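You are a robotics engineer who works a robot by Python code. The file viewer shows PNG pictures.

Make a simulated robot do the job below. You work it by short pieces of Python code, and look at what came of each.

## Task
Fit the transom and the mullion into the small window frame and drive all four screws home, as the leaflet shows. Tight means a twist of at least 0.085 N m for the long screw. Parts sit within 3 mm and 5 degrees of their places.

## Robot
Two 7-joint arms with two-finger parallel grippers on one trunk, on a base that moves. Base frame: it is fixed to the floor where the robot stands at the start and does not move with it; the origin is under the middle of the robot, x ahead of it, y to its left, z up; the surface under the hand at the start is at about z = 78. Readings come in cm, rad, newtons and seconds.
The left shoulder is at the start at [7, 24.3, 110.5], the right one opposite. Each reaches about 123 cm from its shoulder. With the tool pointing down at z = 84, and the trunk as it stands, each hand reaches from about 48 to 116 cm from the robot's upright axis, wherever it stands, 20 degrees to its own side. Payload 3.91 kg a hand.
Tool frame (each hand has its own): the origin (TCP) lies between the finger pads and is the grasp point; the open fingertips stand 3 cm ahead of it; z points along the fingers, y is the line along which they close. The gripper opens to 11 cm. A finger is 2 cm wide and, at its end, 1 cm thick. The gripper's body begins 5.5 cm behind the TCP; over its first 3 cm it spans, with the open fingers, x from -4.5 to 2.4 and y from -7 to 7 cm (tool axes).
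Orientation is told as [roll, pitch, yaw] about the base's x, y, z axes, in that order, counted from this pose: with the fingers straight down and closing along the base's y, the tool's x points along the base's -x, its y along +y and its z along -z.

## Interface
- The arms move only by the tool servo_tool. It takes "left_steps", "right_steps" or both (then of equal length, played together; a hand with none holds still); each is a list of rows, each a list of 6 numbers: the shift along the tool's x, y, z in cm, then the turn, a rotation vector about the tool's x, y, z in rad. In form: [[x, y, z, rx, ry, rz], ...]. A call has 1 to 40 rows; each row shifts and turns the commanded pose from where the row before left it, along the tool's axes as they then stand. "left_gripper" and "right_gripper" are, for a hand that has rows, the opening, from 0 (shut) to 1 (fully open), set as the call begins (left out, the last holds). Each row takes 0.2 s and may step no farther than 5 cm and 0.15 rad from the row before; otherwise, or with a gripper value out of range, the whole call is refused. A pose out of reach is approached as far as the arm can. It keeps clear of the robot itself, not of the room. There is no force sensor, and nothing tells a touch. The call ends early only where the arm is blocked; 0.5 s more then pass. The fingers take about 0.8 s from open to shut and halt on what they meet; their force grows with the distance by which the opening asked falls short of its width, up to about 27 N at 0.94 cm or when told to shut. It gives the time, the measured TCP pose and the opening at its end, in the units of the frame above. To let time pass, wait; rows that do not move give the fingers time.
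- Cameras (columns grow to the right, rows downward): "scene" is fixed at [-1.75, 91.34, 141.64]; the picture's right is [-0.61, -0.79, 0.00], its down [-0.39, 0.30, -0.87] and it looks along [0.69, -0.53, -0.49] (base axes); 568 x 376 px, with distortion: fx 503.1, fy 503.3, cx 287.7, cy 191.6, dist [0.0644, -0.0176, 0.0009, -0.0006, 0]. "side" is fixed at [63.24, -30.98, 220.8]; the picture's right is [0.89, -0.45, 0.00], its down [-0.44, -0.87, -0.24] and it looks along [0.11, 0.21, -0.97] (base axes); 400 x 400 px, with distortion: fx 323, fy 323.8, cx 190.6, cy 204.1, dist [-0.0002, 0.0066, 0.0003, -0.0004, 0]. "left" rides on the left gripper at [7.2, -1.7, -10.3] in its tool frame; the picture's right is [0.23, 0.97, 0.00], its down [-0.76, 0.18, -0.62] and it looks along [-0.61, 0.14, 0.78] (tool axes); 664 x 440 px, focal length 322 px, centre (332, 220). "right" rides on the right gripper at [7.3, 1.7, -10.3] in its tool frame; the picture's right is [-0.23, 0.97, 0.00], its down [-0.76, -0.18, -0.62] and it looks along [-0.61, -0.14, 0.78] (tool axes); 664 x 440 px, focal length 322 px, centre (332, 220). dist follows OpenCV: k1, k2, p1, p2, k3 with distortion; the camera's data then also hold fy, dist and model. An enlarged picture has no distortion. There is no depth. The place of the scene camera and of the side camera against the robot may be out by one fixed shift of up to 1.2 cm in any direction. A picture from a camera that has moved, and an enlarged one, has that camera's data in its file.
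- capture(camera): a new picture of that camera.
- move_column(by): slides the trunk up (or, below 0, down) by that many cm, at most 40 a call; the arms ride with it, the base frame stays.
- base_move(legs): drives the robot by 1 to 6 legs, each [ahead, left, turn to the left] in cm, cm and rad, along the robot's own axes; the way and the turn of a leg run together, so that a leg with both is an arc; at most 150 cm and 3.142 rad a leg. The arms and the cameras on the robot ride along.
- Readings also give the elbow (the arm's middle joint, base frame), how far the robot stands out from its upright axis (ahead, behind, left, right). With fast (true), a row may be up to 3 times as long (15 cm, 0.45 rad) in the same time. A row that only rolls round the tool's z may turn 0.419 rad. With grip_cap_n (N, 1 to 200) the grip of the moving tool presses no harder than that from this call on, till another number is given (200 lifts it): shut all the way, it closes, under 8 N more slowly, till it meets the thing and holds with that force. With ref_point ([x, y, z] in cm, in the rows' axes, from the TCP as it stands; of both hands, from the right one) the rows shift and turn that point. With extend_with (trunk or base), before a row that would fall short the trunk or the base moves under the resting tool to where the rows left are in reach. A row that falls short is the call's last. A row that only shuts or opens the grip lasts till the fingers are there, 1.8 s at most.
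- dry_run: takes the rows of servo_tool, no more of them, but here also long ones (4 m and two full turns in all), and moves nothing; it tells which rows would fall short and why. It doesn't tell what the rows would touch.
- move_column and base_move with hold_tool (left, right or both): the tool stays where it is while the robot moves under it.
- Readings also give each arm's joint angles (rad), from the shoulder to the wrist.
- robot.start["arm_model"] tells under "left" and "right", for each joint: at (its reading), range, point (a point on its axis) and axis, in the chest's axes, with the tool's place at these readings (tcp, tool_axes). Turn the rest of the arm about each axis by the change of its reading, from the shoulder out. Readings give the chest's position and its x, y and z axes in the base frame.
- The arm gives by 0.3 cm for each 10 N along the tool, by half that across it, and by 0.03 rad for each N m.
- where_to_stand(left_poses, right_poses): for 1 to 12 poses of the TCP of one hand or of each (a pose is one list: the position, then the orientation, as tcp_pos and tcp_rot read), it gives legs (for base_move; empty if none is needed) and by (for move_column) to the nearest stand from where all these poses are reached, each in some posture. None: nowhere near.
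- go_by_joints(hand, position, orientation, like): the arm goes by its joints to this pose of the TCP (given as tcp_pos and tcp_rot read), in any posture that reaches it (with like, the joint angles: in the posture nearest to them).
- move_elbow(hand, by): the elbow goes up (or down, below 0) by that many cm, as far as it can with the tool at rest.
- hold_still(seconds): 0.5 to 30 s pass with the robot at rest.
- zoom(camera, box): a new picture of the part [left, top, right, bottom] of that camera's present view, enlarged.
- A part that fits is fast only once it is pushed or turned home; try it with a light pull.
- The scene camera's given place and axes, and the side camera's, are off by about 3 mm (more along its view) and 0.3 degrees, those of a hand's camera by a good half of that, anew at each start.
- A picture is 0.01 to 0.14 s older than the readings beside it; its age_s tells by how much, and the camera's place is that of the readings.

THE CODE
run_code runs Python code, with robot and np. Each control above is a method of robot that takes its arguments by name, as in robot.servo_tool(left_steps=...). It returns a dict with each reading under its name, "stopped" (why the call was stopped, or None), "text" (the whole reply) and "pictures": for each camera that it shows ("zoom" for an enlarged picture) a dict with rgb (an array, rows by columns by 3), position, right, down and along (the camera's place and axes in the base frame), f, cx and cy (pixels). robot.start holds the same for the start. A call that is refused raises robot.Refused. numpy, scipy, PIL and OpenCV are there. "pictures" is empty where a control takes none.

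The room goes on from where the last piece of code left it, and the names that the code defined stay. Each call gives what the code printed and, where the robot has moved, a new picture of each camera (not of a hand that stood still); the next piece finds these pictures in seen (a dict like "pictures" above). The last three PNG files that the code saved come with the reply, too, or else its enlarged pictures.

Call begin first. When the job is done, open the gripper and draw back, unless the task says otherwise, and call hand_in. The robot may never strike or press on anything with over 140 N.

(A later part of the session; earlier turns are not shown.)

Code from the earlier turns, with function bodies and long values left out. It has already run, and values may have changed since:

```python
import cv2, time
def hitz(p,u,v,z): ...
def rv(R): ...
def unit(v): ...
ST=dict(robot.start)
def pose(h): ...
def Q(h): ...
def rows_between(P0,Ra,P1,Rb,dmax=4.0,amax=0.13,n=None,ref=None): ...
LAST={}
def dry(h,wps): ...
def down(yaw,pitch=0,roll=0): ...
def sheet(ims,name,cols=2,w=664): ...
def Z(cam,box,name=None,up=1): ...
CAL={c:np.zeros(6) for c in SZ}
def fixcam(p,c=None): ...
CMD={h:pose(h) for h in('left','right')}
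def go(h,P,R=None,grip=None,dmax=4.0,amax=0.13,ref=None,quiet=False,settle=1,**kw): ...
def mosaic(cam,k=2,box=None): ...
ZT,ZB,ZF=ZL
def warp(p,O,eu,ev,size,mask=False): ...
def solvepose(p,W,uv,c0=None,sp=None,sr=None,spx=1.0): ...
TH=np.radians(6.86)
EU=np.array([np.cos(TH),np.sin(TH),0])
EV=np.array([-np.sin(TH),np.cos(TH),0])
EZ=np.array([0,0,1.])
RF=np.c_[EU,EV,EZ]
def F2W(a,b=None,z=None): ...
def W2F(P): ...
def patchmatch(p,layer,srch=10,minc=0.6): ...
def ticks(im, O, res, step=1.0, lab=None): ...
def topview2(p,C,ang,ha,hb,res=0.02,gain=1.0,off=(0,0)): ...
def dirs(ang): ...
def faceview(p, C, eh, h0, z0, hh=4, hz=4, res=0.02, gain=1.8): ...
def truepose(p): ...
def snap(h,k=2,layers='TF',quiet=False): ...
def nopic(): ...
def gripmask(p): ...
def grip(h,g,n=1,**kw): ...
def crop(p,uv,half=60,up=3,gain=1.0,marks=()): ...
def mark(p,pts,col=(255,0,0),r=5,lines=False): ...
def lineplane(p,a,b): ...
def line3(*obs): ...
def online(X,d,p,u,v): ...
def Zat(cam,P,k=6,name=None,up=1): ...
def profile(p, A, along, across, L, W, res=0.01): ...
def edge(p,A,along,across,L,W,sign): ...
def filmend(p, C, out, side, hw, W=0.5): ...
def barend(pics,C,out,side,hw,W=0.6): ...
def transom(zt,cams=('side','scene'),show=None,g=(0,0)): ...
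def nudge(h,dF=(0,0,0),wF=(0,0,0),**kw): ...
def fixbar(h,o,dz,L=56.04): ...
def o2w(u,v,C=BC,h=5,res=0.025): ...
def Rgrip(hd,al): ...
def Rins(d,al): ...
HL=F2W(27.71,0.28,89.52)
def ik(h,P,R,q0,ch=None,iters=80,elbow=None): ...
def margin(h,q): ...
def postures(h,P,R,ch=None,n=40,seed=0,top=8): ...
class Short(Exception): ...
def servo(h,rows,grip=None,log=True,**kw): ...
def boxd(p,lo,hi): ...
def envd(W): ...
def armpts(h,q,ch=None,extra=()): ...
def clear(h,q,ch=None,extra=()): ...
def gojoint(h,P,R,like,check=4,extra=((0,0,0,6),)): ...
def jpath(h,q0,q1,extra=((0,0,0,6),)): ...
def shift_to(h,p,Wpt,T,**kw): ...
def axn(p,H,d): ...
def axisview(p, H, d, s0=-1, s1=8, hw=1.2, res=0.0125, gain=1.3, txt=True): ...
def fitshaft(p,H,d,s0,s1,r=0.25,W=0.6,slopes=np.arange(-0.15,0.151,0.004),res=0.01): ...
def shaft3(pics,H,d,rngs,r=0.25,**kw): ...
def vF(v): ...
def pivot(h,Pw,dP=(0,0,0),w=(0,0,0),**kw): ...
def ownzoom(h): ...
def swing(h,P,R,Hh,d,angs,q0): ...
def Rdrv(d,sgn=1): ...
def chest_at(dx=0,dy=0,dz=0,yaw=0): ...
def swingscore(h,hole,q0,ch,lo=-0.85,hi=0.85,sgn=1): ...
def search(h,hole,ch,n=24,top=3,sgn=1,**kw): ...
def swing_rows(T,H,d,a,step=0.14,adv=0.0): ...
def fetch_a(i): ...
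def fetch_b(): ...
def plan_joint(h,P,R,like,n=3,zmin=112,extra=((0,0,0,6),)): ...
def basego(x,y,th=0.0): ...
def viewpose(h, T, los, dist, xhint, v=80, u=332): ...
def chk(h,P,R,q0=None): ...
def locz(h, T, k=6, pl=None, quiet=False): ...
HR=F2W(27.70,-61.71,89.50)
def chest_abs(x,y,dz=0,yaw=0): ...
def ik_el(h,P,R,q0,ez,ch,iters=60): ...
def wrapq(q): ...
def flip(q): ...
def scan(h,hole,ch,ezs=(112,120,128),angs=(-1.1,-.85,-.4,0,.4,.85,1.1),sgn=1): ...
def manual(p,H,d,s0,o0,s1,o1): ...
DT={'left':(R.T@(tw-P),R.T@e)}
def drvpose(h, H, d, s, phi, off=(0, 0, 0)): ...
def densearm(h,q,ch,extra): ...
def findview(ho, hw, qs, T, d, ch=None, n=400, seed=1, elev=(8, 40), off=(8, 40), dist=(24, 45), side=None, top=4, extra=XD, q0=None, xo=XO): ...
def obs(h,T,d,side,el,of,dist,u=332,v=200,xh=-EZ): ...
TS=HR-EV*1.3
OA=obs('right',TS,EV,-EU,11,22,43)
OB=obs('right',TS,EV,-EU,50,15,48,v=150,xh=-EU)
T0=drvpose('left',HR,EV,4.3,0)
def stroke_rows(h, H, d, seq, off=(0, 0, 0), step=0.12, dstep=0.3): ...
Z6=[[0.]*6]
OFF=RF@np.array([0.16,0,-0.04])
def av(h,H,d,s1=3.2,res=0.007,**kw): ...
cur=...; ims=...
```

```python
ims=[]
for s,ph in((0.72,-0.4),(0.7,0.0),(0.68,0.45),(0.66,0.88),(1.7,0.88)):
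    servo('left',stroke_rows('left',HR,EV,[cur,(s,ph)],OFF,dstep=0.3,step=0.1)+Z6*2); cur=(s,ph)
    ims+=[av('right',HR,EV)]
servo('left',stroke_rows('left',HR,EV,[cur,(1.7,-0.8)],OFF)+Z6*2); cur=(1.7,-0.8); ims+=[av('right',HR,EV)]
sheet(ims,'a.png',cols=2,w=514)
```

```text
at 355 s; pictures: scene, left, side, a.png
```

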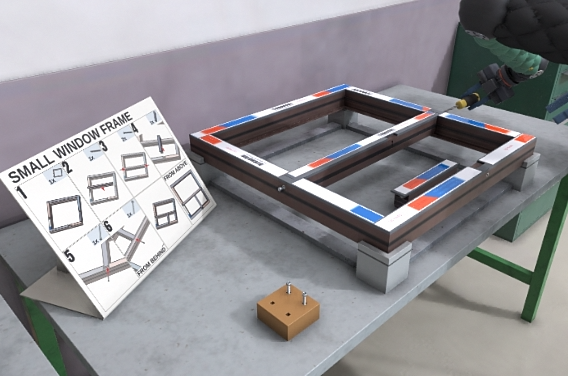

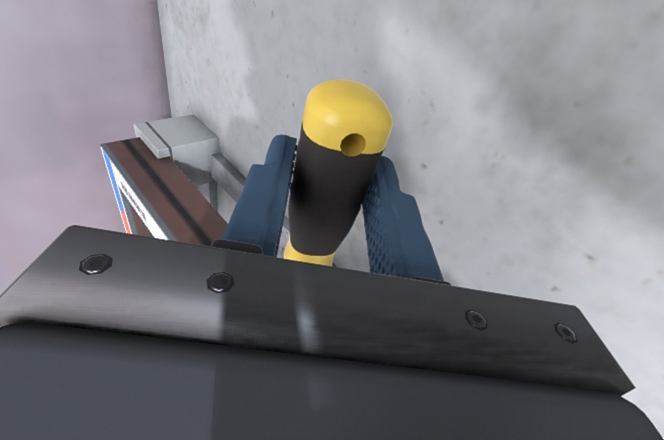

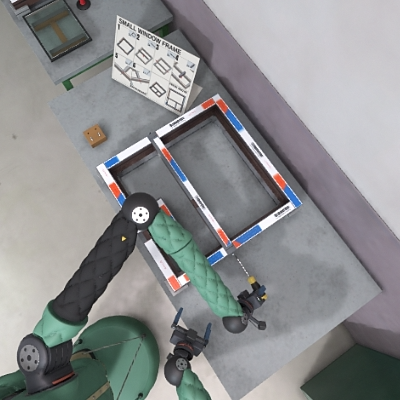

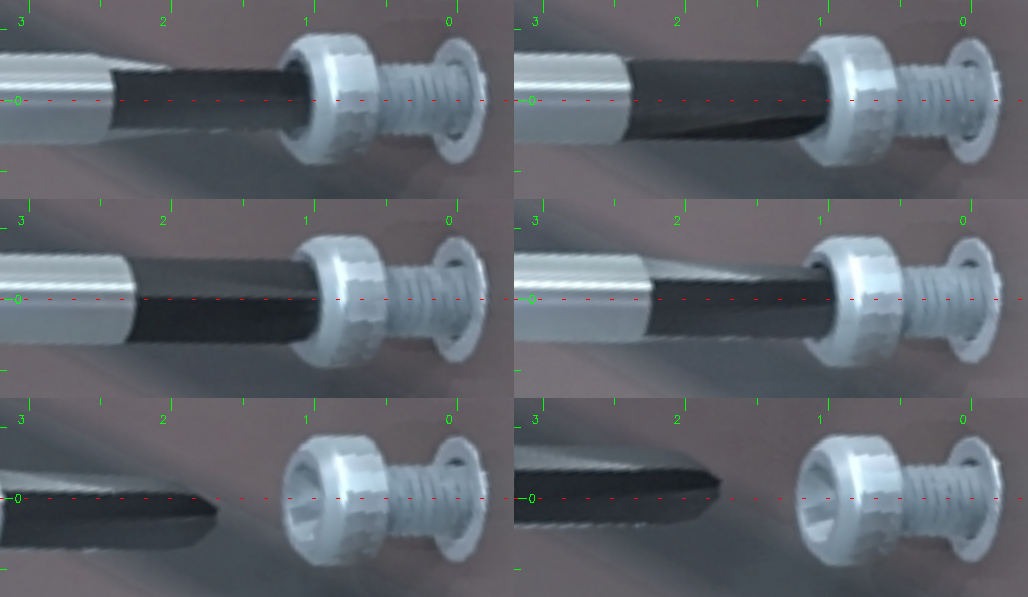

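```python
AR=0.005; AS1=4.6; AS0=-0.5; AHW=0.8
def axim(p,H,d):
    n=axn(p,H,d); return warp(p,H-d*AS1+n*AHW,d*AR,-n*AR,(int((AS1-AS0)/AR),int(2*AHW/AR)))
def sx(s): return int(round((AS1-s)/AR))
def ny(n): return int(round((AHW-n)/AR))
def gl(im): return cv2.GaussianBlur(np.log(cv2.cvtColor(im,cv2.COLOR_RGB2GRAY).astype(np.float32)+15),(0,0),1.5)
def mkhead(im,stop,lo=0.22,hi=0.3):
    g=gl(im); return dict(t=g[ny(0.55):ny(-0.55),sx(stop+hi):sx(stop-lo)].copy(),hi=hi)
def findhead(im,T,guess,rng=0.25,engaged=False):
    g=gl(im); t=T['t']; m=np.ones_like(t)
    if engaged: m[ny(0.34)-ny(0.55):ny(-0.34)-ny(0.55)]=0
    x0=sx(guess+rng+T['hi']); y0=ny(0.55+0.15); sub=g[y0:ny(-0.55-0.15),x0:min(x0+t.shape[1]+int(2*rng/AR),g.shape[1])]
    c=cv2.matchTemplate(sub,t,cv2.TM_CCOEFF_NORMED,mask=m) if engaged else cv2.matchTemplate(sub,t,cv2.TM_CCOEFF_NORMED); c=np.nan_to_num(c,posinf=0,neginf=0); j,i=np.unravel_index(c.argmax(),c.shape)
    return AS1-(x0+i)*AR-T['hi'],AHW-(y0+j)*AR-0.55,float(c[j,i])
def findbit(im,guess,n0=0.0,rng=0.35):
    g=gl(im)[ny(n0+0.12):ny(n0-0.12)].mean(0); dg=-np.gradient(cv2.GaussianBlur(g[None],(0,0),3)[0]); a,b=max(sx(guess+rng),2),sx(guess-rng); k=a+dg[a:b].argmax(); return AS1-k*AR
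def findtipn(im,stip):
    # middle of the dark bit across the axis
    g=gl(im)[:,sx(stip+1.3):sx(stip+0.45)].mean(1); dg=np.gradient(cv2.GaussianBlur(g[None],(0,0),3)[0]); best=None
    for w in np.arange(0.42,0.64,0.02):
        k=int(w/AR/2); c=np.arange(ny(0.4),ny(-0.4)); sc_=np.maximum(-dg[c-k],0)*np.maximum(dg[c+k],0); i=sc_.argmax()
        if best is None or sc_[i]>best[0]: best=(sc_[i],AHW-c[i]*AR)
    return best[1]
class Job: pass
J=Job(); J.h='left'; J.o='right'; J.H,J.d=HR,EV; J.off=OFF.copy(); J.offe=OFF.copy(); J.A0,J.A1=-0.8,0.88; J.cur=cur; J.n=1; J.press=0.15; J.second='side'; J.axis=RF@np.array([0.05,0,0.01]); J.log=[]
def opic(J): return locz(J.o,J.H-J.d*1.5,quiet=True) if J.o in('left','right') else Zat(J.o,J.H-J.d*1.5,6)
im=axim(opic(J),J.H,J.d); J.head=1.05; J.T=mkhead(im,J.head); print(findhead(im,J.T,J.head),findbit(im,3.25),findtipn(im,1.75))
im2=axim(Zat('side',TS,6),J.H,J.d); print(findtipn(im2,1.75))
def small(im,s1=3.4): 
    im=(255*(im[ny(0.6):ny(-0.6),sx(s1):]/255.)**(1/1.3)).astype(np.uint8); im=cv2.resize(im,None,fx=0.5,fy=0.5,interpolation=cv2.INTER_AREA); return ticks(im,(s1,0.6),AR*2)
sheet([small(im),small(im2)],'a.png',w=390)
```

```text
(np.float64(1.0499999999999996), np.float64(0.0), 0.9999992847442627) 3.2249999999999996 0.015000000000000013
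0.4
at 355 s; pictures: a.png
```

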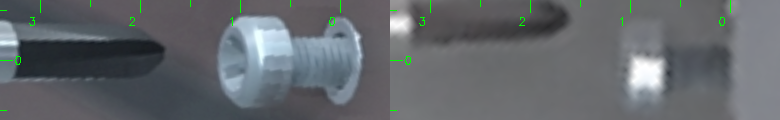

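```python
def frameshift(quiet=False):
    p=mosaic('side',4,[80,80,320,300]); W,uv=patchmatch(p,'F',srch=10); X=np.array([hitz(p,*u,ZF) for u in uv]); A=W2F(W)[:,:2]; B=W2F(X)[:,:2]-A; c=np.array([31.7,-30.7])
    M=np.zeros((2*len(A),3)); M[0::2,0]=1; M[1::2,1]=1; M[0::2,2]=-(A[:,1]-c[1]); M[1::2,2]=A[:,0]-c[0]; w=np.ones(2*len(A))
    for i in range(6): x=np.linalg.lstsq(M*w[:,None],B.ravel()*w,rcond=None)[0]; w=1/(1+((M@x-B.ravel())/0.03)**2)
    if not quiet: print('frame shift a,b,turn',x.round(4),len(A))
    return x
frameshift()
pl=snap('left',layers='T'); P,R=truepose(pl); print('own',vF(P+R@DT['left'][0]-(HR-EV*1.7)),'cmd off',vF(OFF),ST['left_grip_width'])
b1=opic(J); b2=Zat('side',HR-EV*5,6)
sheet([axisview(b,HR,EV,-0.5,12,gain=1.3) for b in(b1,b2)],'a.png',cols=1,w=1000)
```

```text
frame shift a,b,turn [-0.003 -0.01  -0.   ] 66
loc left [27] inl 24 med px 0.16 d [-0.03  0.   -0.06  0.04 -0.15 -0.03] sd [0.032 0.035 0.052]
 true-cmd [-0.042  0.075 -0.015] [ 0.25  0.45 -0.59]
own [ 0.221  0.076 -0.01 ] cmd off [ 0.16 -0.   -0.04] 3.29
at 355 s; pictures: a.png
```

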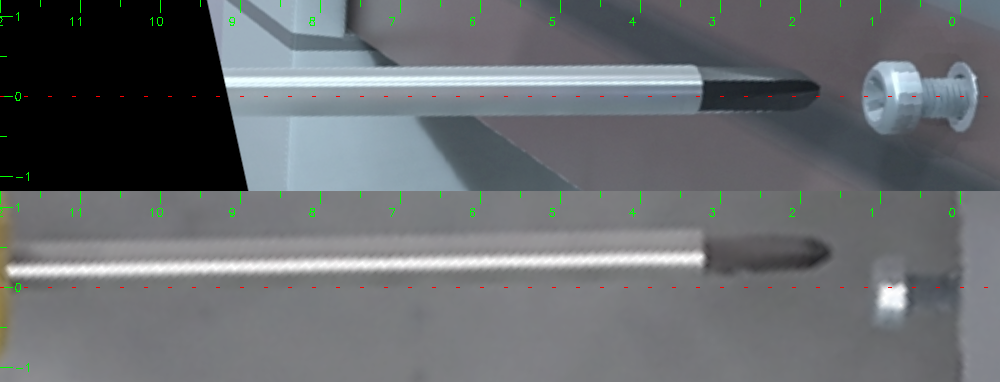

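```python
def findtipn(im,stip):
    g=gl(im)[:,sx(stip+1.3):sx(stip+0.45)].mean(1); dg=np.gradient(cv2.GaussianBlur(g[None],(0,0),3)[0]); best=None
    for w in np.arange(0.44,0.64,0.02):
        k=int(w/AR/2); c=np.arange(k+1,len(g)-k-1); sc_=np.maximum(-dg[c-k],0)*np.maximum(dg[c+k],0); i=sc_.argmax()
        if best is None or sc_[i]>best[0]: best=(sc_[i],AHW-c[i]*AR)
    return best[1],float(np.sqrt(best[0]))*100
def kinit(J):
    J.u=np.cross(J.d,EZ); J.x=np.zeros(4); J.P=np.diag([.15,.15,.15,.15])**2
def kM(J,ph):
    R=drvpose(J.h,J.H,J.d,0,ph)[1]; return np.c_[R[:,1],R[:,2],J.u,EZ]
def joff(J): 
    def f(ph):
        o=J.axis-kM(J,ph)@J.x; return o-J.d*(o@J.d)
    return f
def cmdtip(J): P,R=CMD[J.h]; return P+R@DT[J.h][0]
def kupd(J,ph,n,val,sig=0.04,Hrow=None):
    Hrow=n@kM(J,ph) if Hrow is None else Hrow; c=cmdtip(J)-J.H; c=c-J.d*(c@J.d); y=val-n@c-Hrow@J.x; S=Hrow@J.P@Hrow+sig**2; K=J.P@Hrow/S; J.x=J.x+K*y; J.P=J.P-np.outer(K,Hrow@J.P); return y
def jmove(J,seq,**kw):
    rows=stroke_rows(J.h,J.H,J.d,[J.cur]+seq,joff(J),**kw); servo(J.h,rows+Z6*2); J.cur=seq[-1]
def measure_tip(J,cams):
    out=[];ims=[]
    for c in cams:
        p=locz(c,J.H-J.d*1.5,quiet=True) if c in('left','right') else Zat(c,J.H-J.d*1.5,6); im=axim(p,J.H,J.d); n=axn(p,J.H,J.d)
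        v,q=findtipn(im,J.cur[0]); ims.append(im)
        if q>0.35: kupd(J,J.cur[1],n,v)
        out.append((v-n@J.axis,q))
    return np.array(out),ims
def cycle(J,show):
    J.P=J.P+np.diag([.06,.06,.03,.03])**2
    for k in range(4):
        e,ims=measure_tip(J,J.cams)
        if e[:,1].min()<0.35: show+=[small(i) for i in ims]; raise Short('tip not seen %s'%e)
        if np.abs(e[:,0]).max()<0.12: break
        J.P=J.P+np.diag([.04,.04,.02,.02])**2; jmove(J,[J.cur])
    else: show+=[small(i) for i in ims]; raise Short('cannot aim %s'%e)
    hs,hn,hq=findhead(ims[0],J.T,J.head); J.head=hs; so=findbit(ims[0],J.cur[0]+1.5,e[0,0])-1.5-J.cur[0]
    sin=hs-0.30-J.press-0.5*so
    jmove(J,[(hs+0.05,J.A0),(sin,J.A0),(sin-J.adv,J.A1)],dstep=0.22,step=0.11)
    im=axim(opic(J),J.H,J.d); h2,_,hq2=findhead(im,J.T,hs,engaged=True); tp=findbit(im,h2+1.25)-1.5
    jmove(J,[(h2+0.55,J.A1)],dstep=0.4); e1,ims1=measure_tip(J,J.cams[:1]); h3,hn3,hq3=findhead(ims1[0],J.T,h2); J.head=h3
    jmove(J,[(h3+0.55,J.A0)],step=0.14); J.n+=1
    print('%d aim%s k%d so %.2f| head %.3f > %.3f (q%.2f n%.2f) depth %.2f press %.2f | end %.2f x%s w%.2f el%.0f q3 %.2f'%(J.n,e[:,0].round(2),k,so,hs,h3,hq3,hn3,h3-tp,tp-(sin-J.adv),e1[0,0],J.x.round(2),ST[J.h+'_grip_width'],ST[J.h+'_elbow'][2],Q(J.h)[2]))
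    J.log.append((hs,h3,h3-tp)); show+=[small(ims[0]),small(ims[-1]),small(im),small(ims1[0])]
J.axis=RF@np.array([0.0,0,0.0]); J.cams=['right','side']; J.adv=0.03; kinit(J)
pl=snap('left',layers='T',quiet=True); P,R=truepose(pl); o=P+R@DT['left'][0]-J.H
kupd(J,-0.8,J.u,o@J.u,0.1,np.array([0,0,1.,0])); kupd(J,-0.8,EZ,o[2],0.1,np.array([0,0,0,1.]))
show=[]; t0=time.time()
try:
    for i in range(3): cycle(J,show)
finally: sheet(show,'a.png',cols=4,w=390); print(time.time()-t0)
```

```text
2 aim[-0.02 -0.03] k1 so -0.19| head 1.055 > 0.985 (q0.97 n-0.01) depth 0.32 press -0.01 | end -0.16 x[-0.14  0.19  0.02 -0.07] w3.29 el127 q3 -2.22
3 aim[-0.03  0.04] k1 so -0.10| head 0.980 > 0.920 (q0.97 n0.00) depth 0.34 press 0.04 | end 0.17 x[-0.12  0.27  0.12 -0.02] w3.22 el126 q3 -2.19
4 aim[0.07 0.06] k0 so 0.03| head 0.910 > 0.865 (q0.98 n0.00) depth 0.32 press 0.13 | end -0.11 x[-0.22  0.3   0.1  -0.03] w3.22 el126 q3 -2.18
91.95155811309814
at 383 s; pictures: scene, left, side, a.png
```

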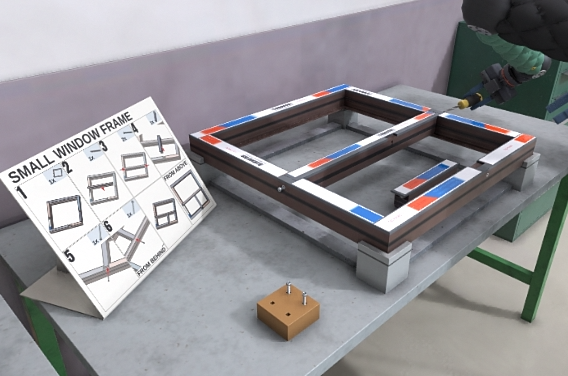

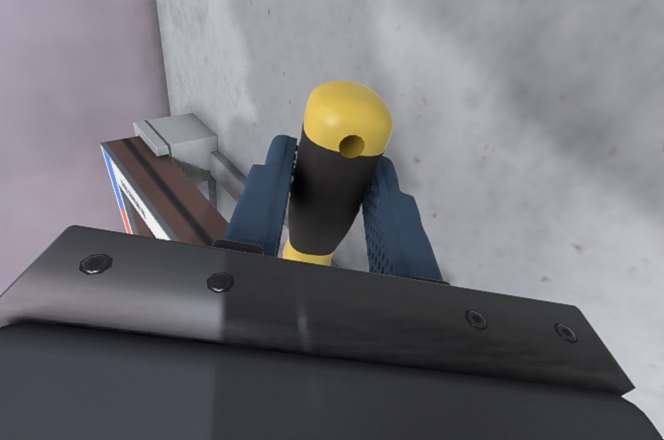

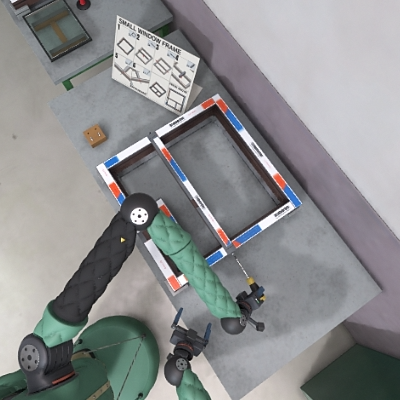

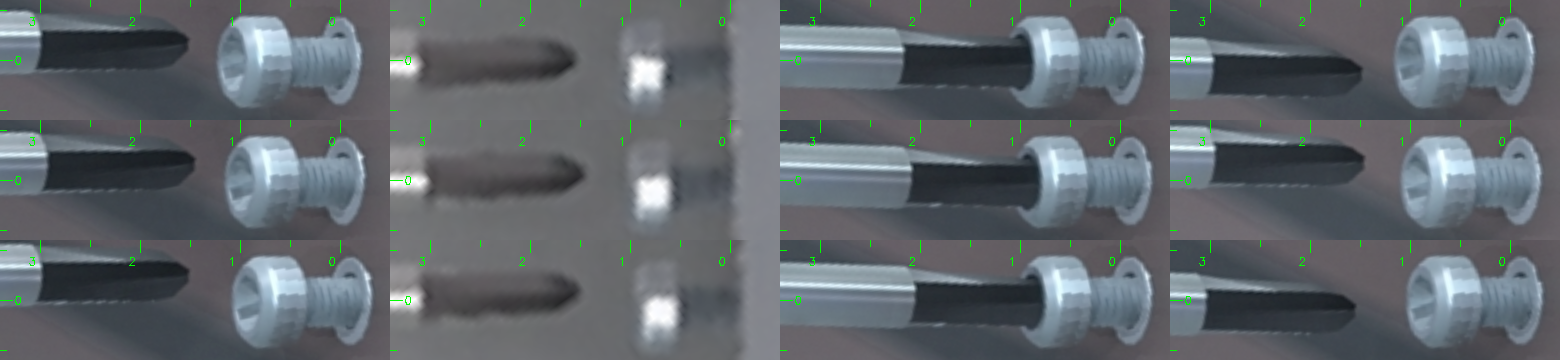

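```python
frameshift(); o=transom(ZF,cams=('side',))
pl=snap('right',layers='T'); b1=locz('right',TS,pl=pl); print(fitshaft(b1,HR,EV,3.2,4.4,r=0.31)[1])
b2=Zat('side',TS,6); b3=Zat('scene',F2W(0,0,86),6); b4=Zat('scene',HL,6)
sheet([axisview(b,HR,EV,-0.6,3.6,gain=1.3,res=0.007,hw=0.8) for b in(b1,b2)]+[b3['rgb'],b4['rgb']],'a.png',cols=2,w=600)
```

```text
frame shift a,b,turn [-0.006  0.089  0.   ] 65
left end [0.051 0.113 0.   ] right end [-0.054  0.152  0.   ]
loc right [104] inl 98 med px 0.17 d [ 0.09 -0.05  0.05  0.02 -0.09 -0.04] sd [0.013 0.014 0.008]
 true-cmd [-0.137 -0.319  0.021] [-0.27 -0.03  0.01]
(np.float32(0.14331415), np.float64(0.18000000000000071), np.float64(-0.013999999999999874))
at 383 s; pictures: a.png
```

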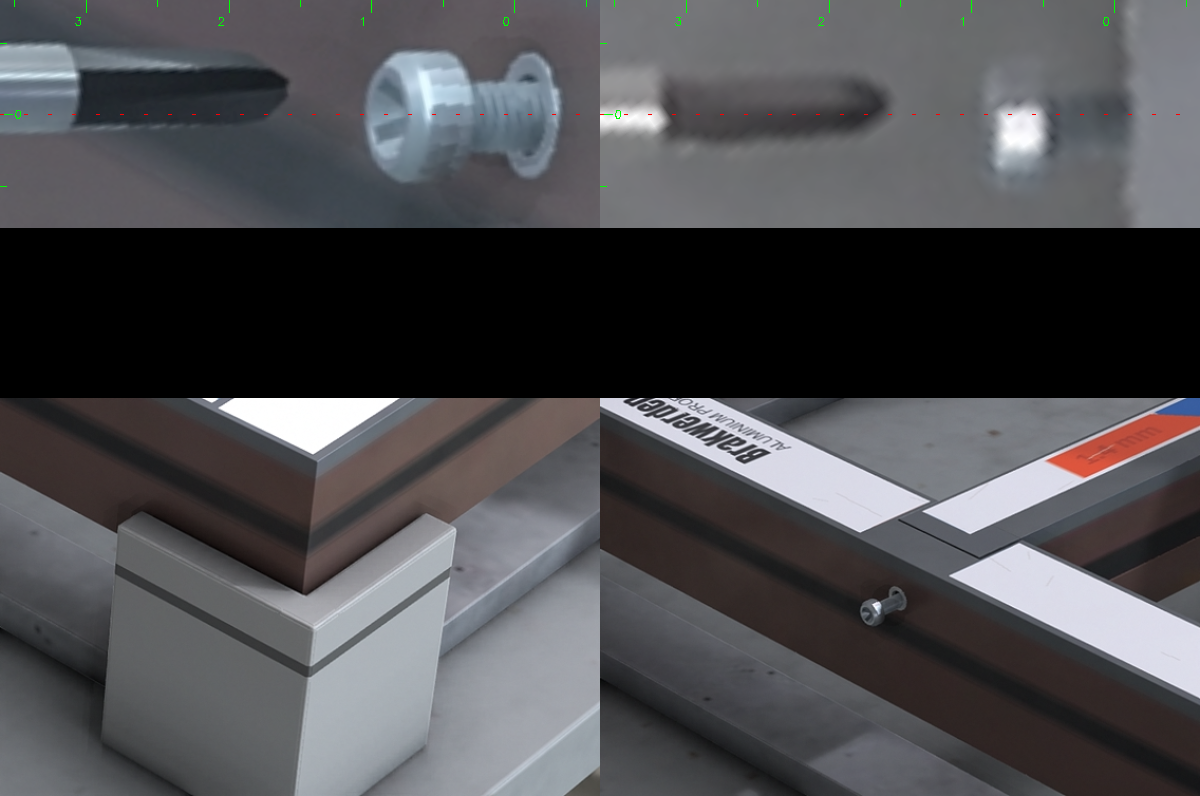

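```python
FS=np.zeros(3)
_pm=patchmatch
def patchmatch_(p,layer,srch=10,minc=0.6):
    W,uv=_pm(p,layer,srch,minc)
    if layer=='F' and len(W):
        A=W2F(W); A[:,0]+=FS[0]-FS[2]*(A[:,1]+30.7); A[:,1]+=FS[1]+FS[2]*(A[:,0]-31.7); W=F2W(A)
    return W,uv
def localize(p,layers='TF',srch=10,quiet=False,c0=None):
    p=fixcam(p,c0); o=[patchmatch_(p,l,srch) for l in layers]; W=np.vstack([a[0] for a in o]);uv=np.vstack([a[1] for a in o])
    if len(W)<5: print('localize: too few',len(W)); p['c']=CAL[p['cam']].copy(); p['nin']=0; return p
    spx=max(0.4,p['f']/np.median(np.linalg.norm(W-p['position'],axis=1))*0.02)
    x,r,sd_=solvepose(p,W,uv,c0=c0,spx=spx); q=fixcam(p,x); q['c']=x; q['nin']=int((r<2*spx).sum())
    if not quiet: print('loc',p['cam'],[len(a[0]) for a in o],'inl',q['nin'],'med px %.2f'%np.median(r),'d',((x-CAL[p['cam']])*[1,1,1,100,100,100]).round(2),'sd',sd_[:3].round(3))
    return q
FS=frameshift()
def measure_tip(J,cams):
    out=[];ims=[]
    for c in cams:
        p=locz(c,J.H-J.d*1.8,quiet=True) if c in('left','right') else Zat(c,J.H-J.d*1.8,6); im=axim(p,J.H,J.d); n=axn(p,J.H,J.d); ims.append(im)
        if c=='side': v,q=findtipn(im,J.cur[0])
        else:
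            _,b=fitshaft(p,J.H,J.d,J.cur[0]+1.8,J.cur[0]+4.0,r=0.31,slopes=np.arange(-0.06,0.061,0.004)); v=b[1]-b[2]*2.9*0.8; q=float(b[0])*10
        if q>0.35: kupd(J,J.cur[1],n,v)
        out.append((v-n@J.axis,q))
    return np.array(out),ims
J.axis=RF@np.array([-0.05,0,0.0]); J.P=J.P+np.diag([.1,.1,.1,.1])**2; J.press=0.13
show=[]; t0=time.time()
try:
    for i in range(4): cycle(J,show)
finally: sheet(show,'a.png',cols=4,w=390); print(time.time()-t0)
```

```text
frame shift a,b,turn [-0.006  0.089  0.   ] 65
5 aim[-0.   -0.01] k1 so 0.13| head 0.875 > 0.835 (q0.98 n0.00) depth 0.34 press 0.15 | end -0.02 x[-0.31  0.24  0.11  0.04] w3.22 el127 q3 -2.22
6 aim[0.06 0.  ] k1 so 0.06| head 0.835 > 0.795 (q0.97 n0.00) depth 0.34 press 0.10 | end 0.06 x[-0.37  0.12  0.11  0.09] w3.19 el126 q3 -2.19
7 aim[ 0.06 -0.03] k0 so 0.03| head 0.800 > 0.750 (q0.97 n0.00) depth 0.34 press 0.08 | end 0.09 x[-0.35  0.07  0.13  0.11] w3.15 el126 q3 -2.19
8 aim[0.01 0.02] k1 so -0.01| head 0.750 > 0.710 (q0.96 n0.00) depth 0.35 press 0.07 | end 0.01 x[-0.42 -0.05  0.11  0.14] w3.14 el125 q3 -2.18
127.4535961151123
at 422 s; pictures: scene, left, side, a.png
```

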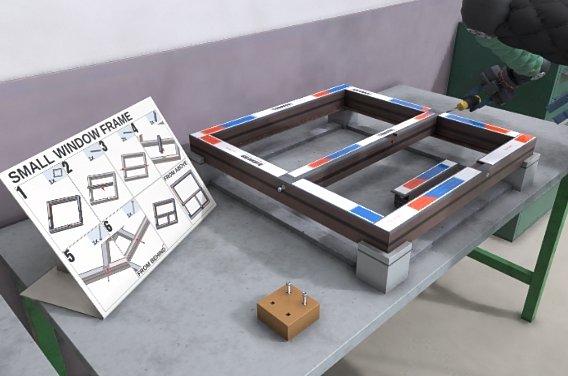

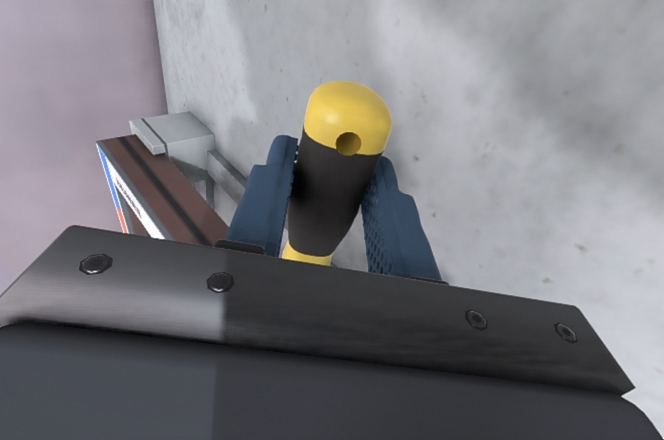

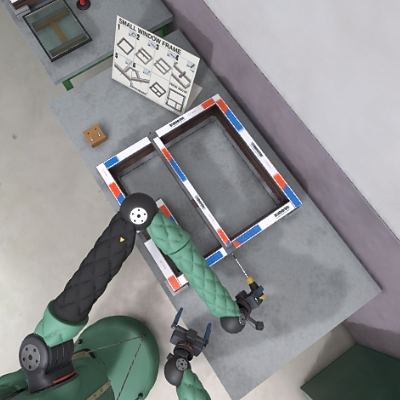

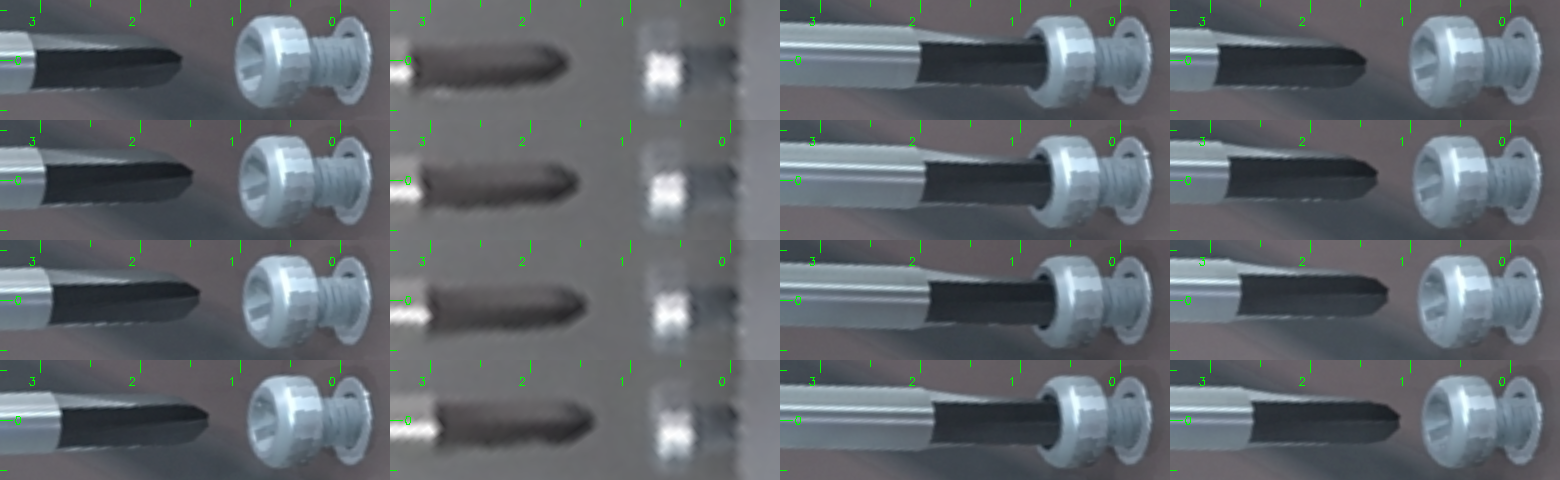

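```python
show=[]; t0=time.time()
try:
    for i in range(6): cycle(J,show)
finally: sheet(show[-12:],'a.png',cols=4,w=390); print(time.time()-t0)
frameshift(); o=transom(ZF,cams=('side',))
```

```text
9 aim[ 0.01 -0.05] k1 so -0.12| head 0.710 > 0.680 (q0.96 n0.00) depth 0.36 press 0.01 | end 0.14 x[-0.31 -0.15  0.12  0.18] w3.14 el126 q3 -2.20
10 aim[-0.01  0.07] k1 so -0.12| head 0.675 > 0.630 (q0.95 n0.00) depth 0.36 press -0.01 | end 0.07 x[-0.38 -0.18  0.16  0.21] w3.13 el126 q3 -2.18
11 aim[-0.   -0.03] k1 so -0.15| head 0.630 > 0.595 (q0.96 n0.00) depth 0.37 press -0.02 | end 0.08 x[-0.44 -0.23  0.19  0.26] w3.12 el126 q3 -2.20
12 aim[0.05 0.05] k0 so -0.17| head 0.585 > 0.550 (q0.94 n0.00) depth 0.39 press -0.05 | end 0.11 x[-0.43 -0.25  0.23  0.29] w3.16 el125 q3 -2.18
13 aim[0.03 0.02] k0 so -0.19| head 0.555 > 0.500 (q0.89 n-0.01) depth 0.37 press -0.06 | end 0.02 x[-0.44 -0.26  0.24  0.3 ] w3.17 el127 q3 -2.21
14 aim[ 0.1  -0.03] k1 so -0.22| head 0.510 > 0.465 (q0.94 n0.00) depth 0.39 press -0.08 | end 0.08 x[-0.59 -0.29  0.3   0.36] w3.17 el126 q3 -2.18
192.0079379081726
frame shift a,b,turn [-0.006  0.089  0.   ] 65
left end [0.045 0.113 0.   ] right end [-0.056  0.154  0.   ]
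at 479 s; pictures: scene, left, side, a.png
```

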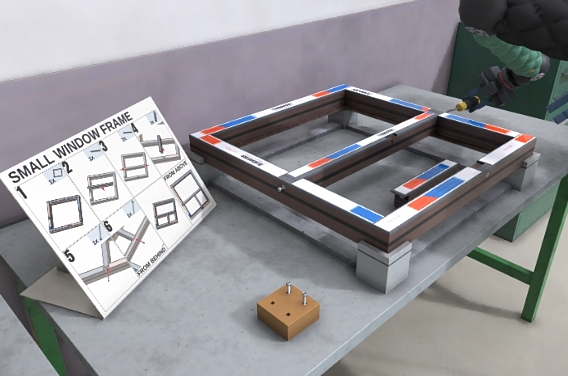

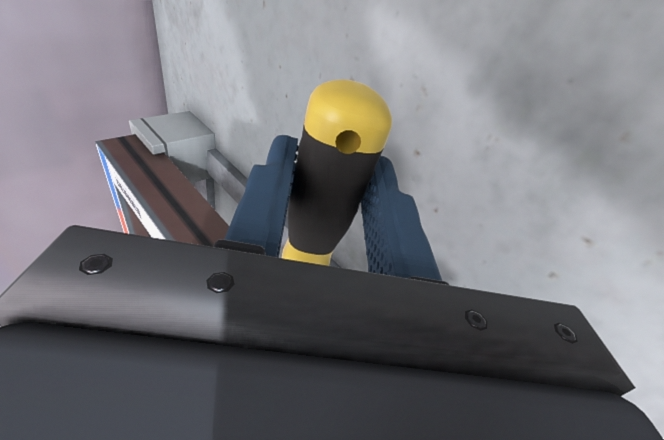

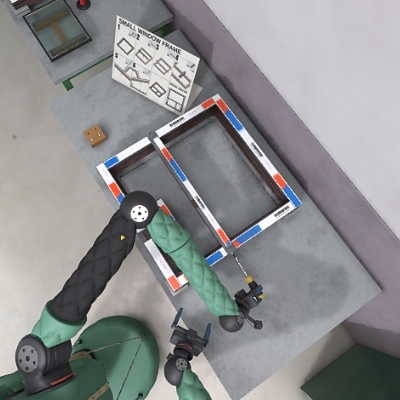

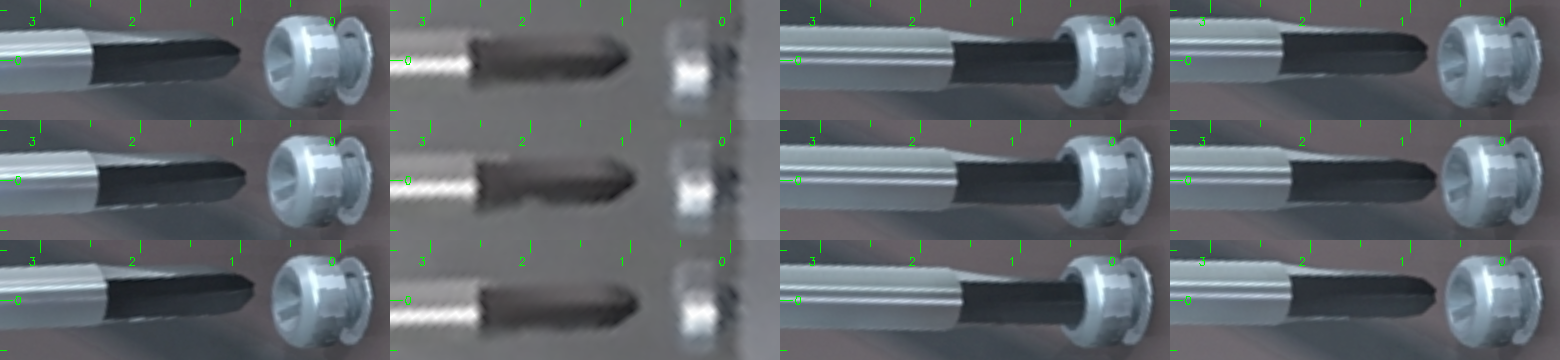

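```python
def fitdark(p,H,d,stip):
    return findtipn(axim(p,H,d),stip)
def recal(J,verbose=True):
    s=J.cur[0]; pl=snap(J.h,quiet=True); P,R=truepose(pl); Rc=CMD[J.h][1]; vals=[];N=[];sl=[]
    for c in J.cams:
        p=locz(c,J.H-J.d*4,k=4,quiet=True) if c in('left','right') else Zat(c,J.H-J.d*4,6); n=axn(p,J.H,J.d); N.append(n)
        if c=='side': v=findtipn(axim(p,J.H,J.d),s)[0]
        else:
            _,b=fitshaft(p,J.H,J.d,s+1.8,s+7.0,r=0.31,slopes=np.arange(-0.08,0.081,0.003)); v=b[1]-b[2]*4.4; st=findbit(axim(p,J.H,J.d),s+1.5,v,rng=0.45)-1.5
        vals.append(v)
    o=np.linalg.solve(np.array(N+[J.d]),vals+[-st]); tw=J.H+o
    t_old,e_old=DT[J.h]; t=R.T@(tw-P); g=t_old-e_old*16.5; e=unit(t-g)
    DT[J.h]=(t,e); b=(P+R@t)-(CMD[J.h][0]+Rc@t)
    J.x=np.array([0,0,b@J.u,b[2]]); J.P=np.diag([.07]*4)**2
    if verbose: print('tip in hand',t_old,'>',t,e,'arm error',vF(b),'inl',pl['nin'],'s',st)
recal(J); jmove(J,[(J.head+0.6,J.A0)])
e,ims=measure_tip(J,J.cams); print(e); sheet([small(i) for i in ims]+[Z('left',[277,70,427,170])['rgb']],'a.png',cols=3,w=390)
```

```text
tip in hand [-16.462   0.082   2.75 ] > [-16.585  -0.328   2.886] [-0.997 -0.016  0.075] arm error [0.182 0.122 0.732] inl 10 s 0.7649999999999997
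[[-0.065  1.119]
 [ 0.014  1.452]]
at 479 s; pictures: scene, left, side, a.png
```

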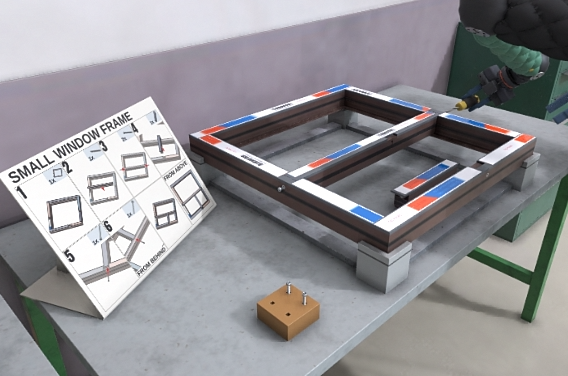

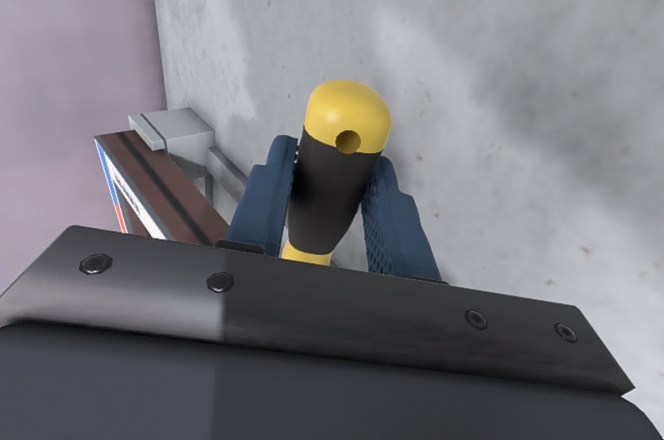

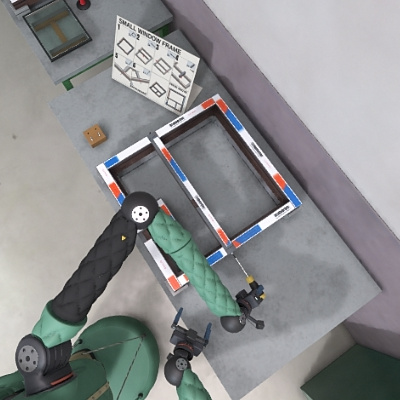

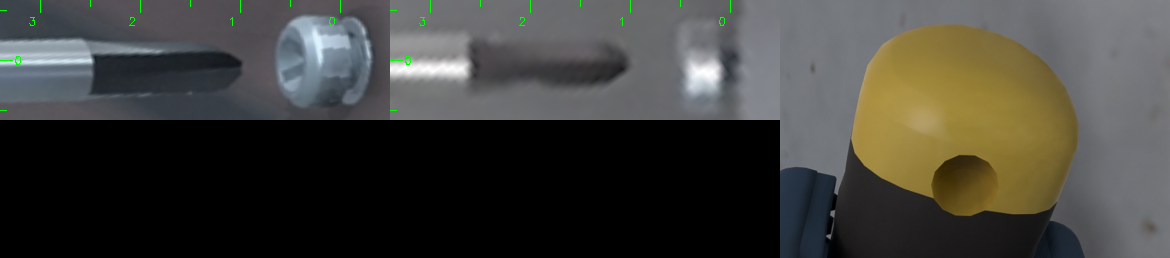

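```python
P,R=pose('left'); print('reading-cmd',vF(P-CMD['left'][0]),vF(rv(R@CMD['left'][1].T)))
pl=snap('left',3); P2,R2=truepose(pl); print('cam-cmd',vF(P2-CMD['left'][0]),vF(rv(R2@CMD['left'][1].T)))
print(LAST['r']['text']); print(CMD['left'][1].T@CMD['left'][1]); nopic()
```

```text
reading-cmd [-0.085  0.233  0.317] [ 0.011  0.006 -0.018]
loc left [23, 9] inl 28 med px 0.16 d [ 0.   -0.02  0.02 -0.1   0.01  0.12] sd [0.025 0.022 0.022]
 true-cmd [-0.119  0.115  0.446] [ 0.9   0.46 -1.78]
cam-cmd [-0.104  0.129  0.446] [ 0.009  0.003 -0.018]
clock: 479.2
left_tcp_pos: [83.97, -45.25, 90.18]
left_tcp_rot: [-0.797, -0.052, 1.738]
left_grip_width: 3.17
left_joint angles: [1.937, 0.661, -2.173, 2.014, -2.307, 1.286, 0.288]
left_elbow: [57.79, -4.58, 125.75]
right_tcp_pos: [57.44, -43.87, 95.05]
right_tcp_rot: [0.154, -0.802, 0.513]
right_grip_width: 10.99
right_joint angles: [1.89, 0.358, -1.925, 2.327, -2.407, 0.932, -1.503]
right_elbow: [51.14, -99.74, 126.59]
left joints allow a turn about the tool's z of: [3.491, -3.491]
trunk travel left (down, up): [-56.2, 37.8]
robot x, y, heading: [0.69, -51.78, -0.146]
stands out: [85.4, 27.0, 64.7, 48.8]
chest position: [1.85, -51.63, 111.55]
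chest axes: [[0.9889, -0.1483, -0.0099], [0.1483, 0.9889, -0.0014], [0.01, -0.0001, 0.9999]]
[[ 1. -0.  0.]
 [-0.  1.  0.]
 [ 0.  0.  1.]]
at 479 s; pictures: n.png
```

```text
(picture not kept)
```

```python
def tipobs(J,cams=None):
    s=J.cur[0]; vals=[];N=[];ims=[];qs=[]; st=None
    for c in cams or J.cams:
        p=locz(c,J.H-J.d*2.0,quiet=True) if c in('left','right') else Zat(c,J.H-J.d*2.0,6); n=axn(p,J.H,J.d); N.append(n); im=axim(p,J.H,J.d); ims.append(im)
        if c=='side': v,q=findtipn(im,s)
        else:
            _,b=fitshaft(p,J.H,J.d,s+1.8,s+4.2,r=0.31,slopes=np.arange(-0.06,0.061,0.004)); v=b[1]-b[2]*3.0; q=float(b[0])*10
            if st is None: st=findbit(im,s+1.5,v,rng=0.4)-1.5; p0=p
        vals.append(v);qs.append(q)
    if len(N)==1: return vals[0]-N[0]@J.axis,st,ims,qs
    o=np.linalg.solve(np.array(N+[J.d]),vals+[-st])
    vd=unit(J.H-p0['position']); w=np.cross(J.d,N[0]); o=o+J.d*((o@w)*(vd@J.d)/(vd@w))   # parallax of the length reading
    return J.H+o,st,ims,qs
def joff(J): return J.axis
def aim(J,show,tol=0.11):
    for k in range(4):
        tw,st,ims,qs=tipobs(J)
        if min(qs)<0.35: show+=[small(i) for i in ims]; raise Short('tip not seen %s'%qs)
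        if k==0:
            pl=snap(J.h,quiet=True); P,R=truepose(pl); dr=np.linalg.norm(P-CMD[J.h][0]); CMD[J.h]=(P,R)
        P,R=CMD[J.h]; t_old,e_old=DT[J.h]; t=R.T@(tw-P)
        if np.linalg.norm(t-t_old)>0.7: show+=[small(i) for i in ims]; raise Short('tip jumped %s'%(t-t_old))
        DT[J.h]=(t,unit(t-J.g))
        e=tw-J.H-J.axis; e=e-J.d*(e@J.d)
        if np.linalg.norm(e)<tol: return e,k,ims,dr
        jmove(J,[J.cur])
    show+=[small(i) for i in ims]; raise Short('cannot aim')
def cycle(J,show,a1=None,stay=False):
    e,k,ims,dr=aim(J,show); a1=J.A1 if a1 is None else a1
    hs,hn,hq=findhead(ims[0],J.T,J.head); J.head=hs; sin=hs-0.36-J.press
    jmove(J,[(hs+0.05,J.A0),(sin,J.A0),(sin-J.adv,a1)],dstep=0.22,step=0.11)
    im=axim(opic(J),J.H,J.d); tp=findbit(im,hs+1.15)-1.5; wE=ST[J.h+'_grip_width']
    if stay: show+=[small(ims[0]),small(ims[-1]),small(im)]; print('head',hs,'tip',tp,'cmd',sin-J.adv,'w',wE); return
    jmove(J,[(hs+0.55,a1)],dstep=0.4); e1,st,ims1,_=tipobs(J,J.cams[:1]); h3,hn3,hq3=findhead(ims1[0],J.T,hs); J.head=h3
    jmove(J,[(h3+0.6,J.A0)],step=0.14); J.n+=1
    print('%d aim%s k%d dr%.2f| head %.3f > %.3f (q%.2f) depth %.2f press %.2f | end %.2f t%s w%.2f/%.2f el%.0f'%(J.n,vF(e).round(2),k,dr,hs,h3,hq3,h3-tp,tp-(sin-J.adv)-(st-(hs+0.55)),e1,DT[J.h][0].round(2),wE,ST[J.h+'_grip_width'],ST[J.h+'_elbow'][2]))
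    J.log.append((hs,h3,h3-tp)); show+=[small(ims[0]),small(ims[-1]),small(im),small(ims1[0])]
def run(J,n,last=16,name='a.png'):
    show=[]; t0=time.time()
    try:
        for i in range(n): cycle(J,show)
    finally:
        if show: sheet(show[-last:],name,cols=4,w=390)
        print('%.0f s'%(time.time()-t0))
J.g=np.array([0,-0.05,1.63]); J.press=0.13; J.adv=0.04
run(J,3)
```

```text
15 aim[ 0.01 -0.   -0.05] k0 dr0.47| head 0.475 > 0.435 (q0.96) depth 0.34 press 0.24 | end 0.05 t[-16.56  -0.39   2.82] w3.17/3.15 el126
16 aim[ 0.05 -0.    0.08] k0 dr0.22| head 0.435 > 0.390 (q0.97) depth 0.33 press 0.12 | end 0.08 t[-16.57  -0.39   2.95] w3.15/3.14 el126
17 aim[ 0.07 -0.   -0.06] k1 dr0.19| head 0.395 > 0.355 (q0.96) depth 0.34 press 0.21 | end 0.03 t[-16.66  -0.4    3.07] w3.14/3.15 el127
99 s
at 508 s; pictures: scene, side, a.png
```

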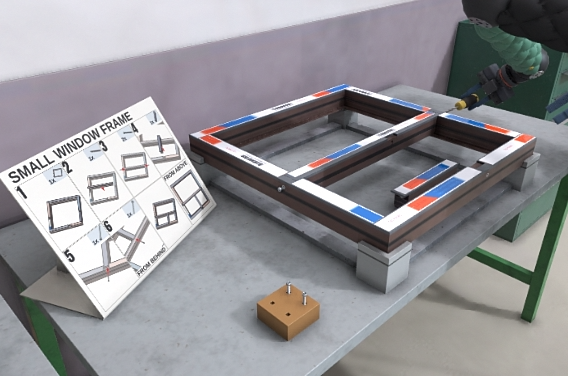

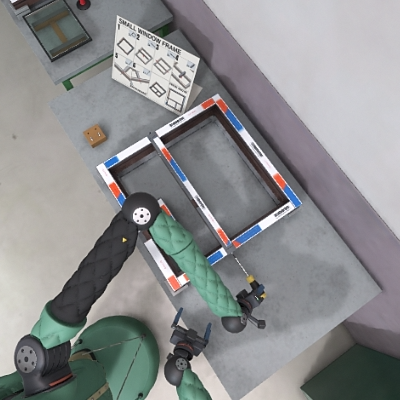

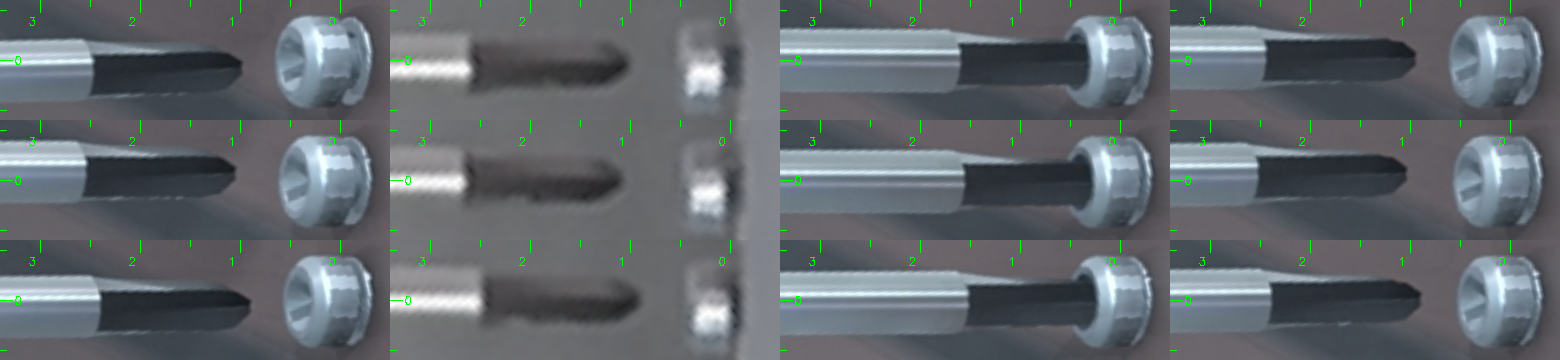

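```python
def holepix(h):
    z=Z(h,[277,70,427,170]); return z['rgb']
h0=holepix('left')
run(J,1,name='a.png'); o=transom(ZF,cams=('side',)); h1=holepix('left')
sheet([h0,h1],'b.png',w=400)
```

```text
18 aim[-0.   -0.   -0.09] k0 dr0.09| head 0.355 > 0.310 (q0.95) depth 0.34 press 0.18 | end 0.06 t[-16.58  -0.4    3.05] w3.19/3.16 el127
30 s
left end [0.042 0.113 0.   ] right end [-0.054  0.153  0.   ]
at 517 s; pictures: scene, side, a.png, b.png
```

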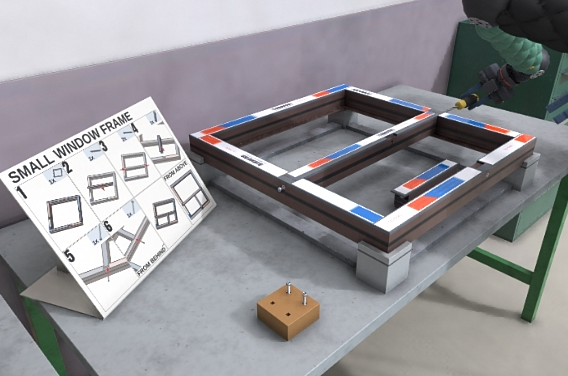

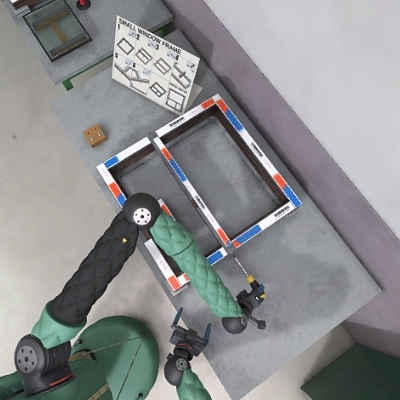

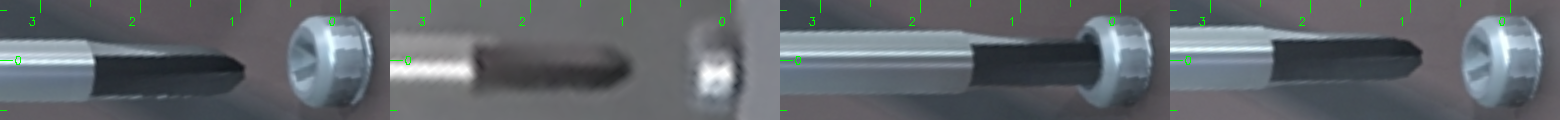

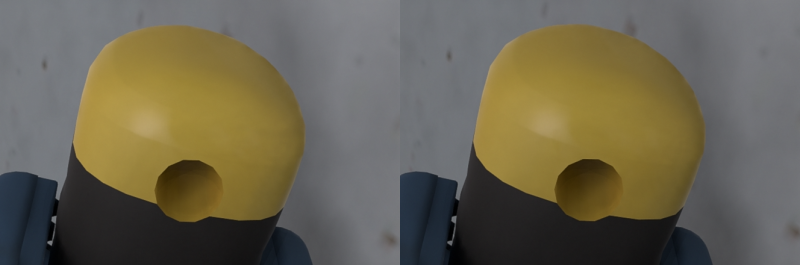

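```python
def holec(h):
    z=Z(h,[277,70,427,170]) if h=='left' else Z(h,[237,70,387,170]); return z['rgb']
def slowstroke(J,phis,press=None,show=None):
    show=[] if show is None else show; press=J.press if press is None else press
    e,k,ims,dr=aim(J,show); hs,hn,hq=findhead(ims[0],J.T,J.head); J.head=hs; sin=hs-0.35-press; show+=[small(ims[0]),cv2.resize(holec(J.h),(390,258))[60:230]]
    jmove(J,[(hs+0.05,J.A0),(sin,J.A0)],dstep=0.22)
    for ph in phis:
        jmove(J,[(sin,ph)],step=0.08); im=axim(opic(J),J.H,J.d); tp=findbit(im,hs+1.2)-1.5
        print('phi %.2f tip %.3f depth %.3f give %.2f w %.2f'%(ph,tp,hs-tp,tp-sin,ST[J.h+'_grip_width']),'roll err %.4f'%(rv(pose(J.h)[1]@CMD[J.h][1].T)@J.d))
        show+=[small(im),cv2.resize(holec(J.h),(390,258))[60:230]]
        if hs-tp<0.22 and ph>J.A0+0.5: print('bit rides out'); break
    return show
def release(J,show,back=True):
    jmove(J,[(J.head+0.55,J.cur[1])],dstep=0.3); e1,st,ims1,_=tipobs(J,J.cams[:1]); h3,hn3,hq3=findhead(ims1[0],J.T,J.head); print('head %.3f > %.3f q %.2f'%(J.head,h3,hq3)); J.head=h3; show+=[small(ims1[0]),cv2.resize(holec(J.h),(390,258))[60:230]]
    if back: jmove(J,[(h3+0.6,J.A0)],step=0.14)
show=slowstroke(J,[-0.6,-0.4,-0.2,0.0]); sheet(show,'a.png',cols=4,w=390)
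```

```text
phi -0.60 tip -0.005 depth 0.320 give 0.16 w 3.16 roll err -0.0055
phi -0.40 tip -0.005 depth 0.320 give 0.16 w 3.16 roll err 0.0004
phi -0.20 tip -0.020 depth 0.335 give 0.14 w 3.16 roll err 0.0000
phi 0.00 tip -0.030 depth 0.345 give 0.13 w 3.14 roll err -0.0075
at 524 s; pictures: scene, left, side, a.png
```

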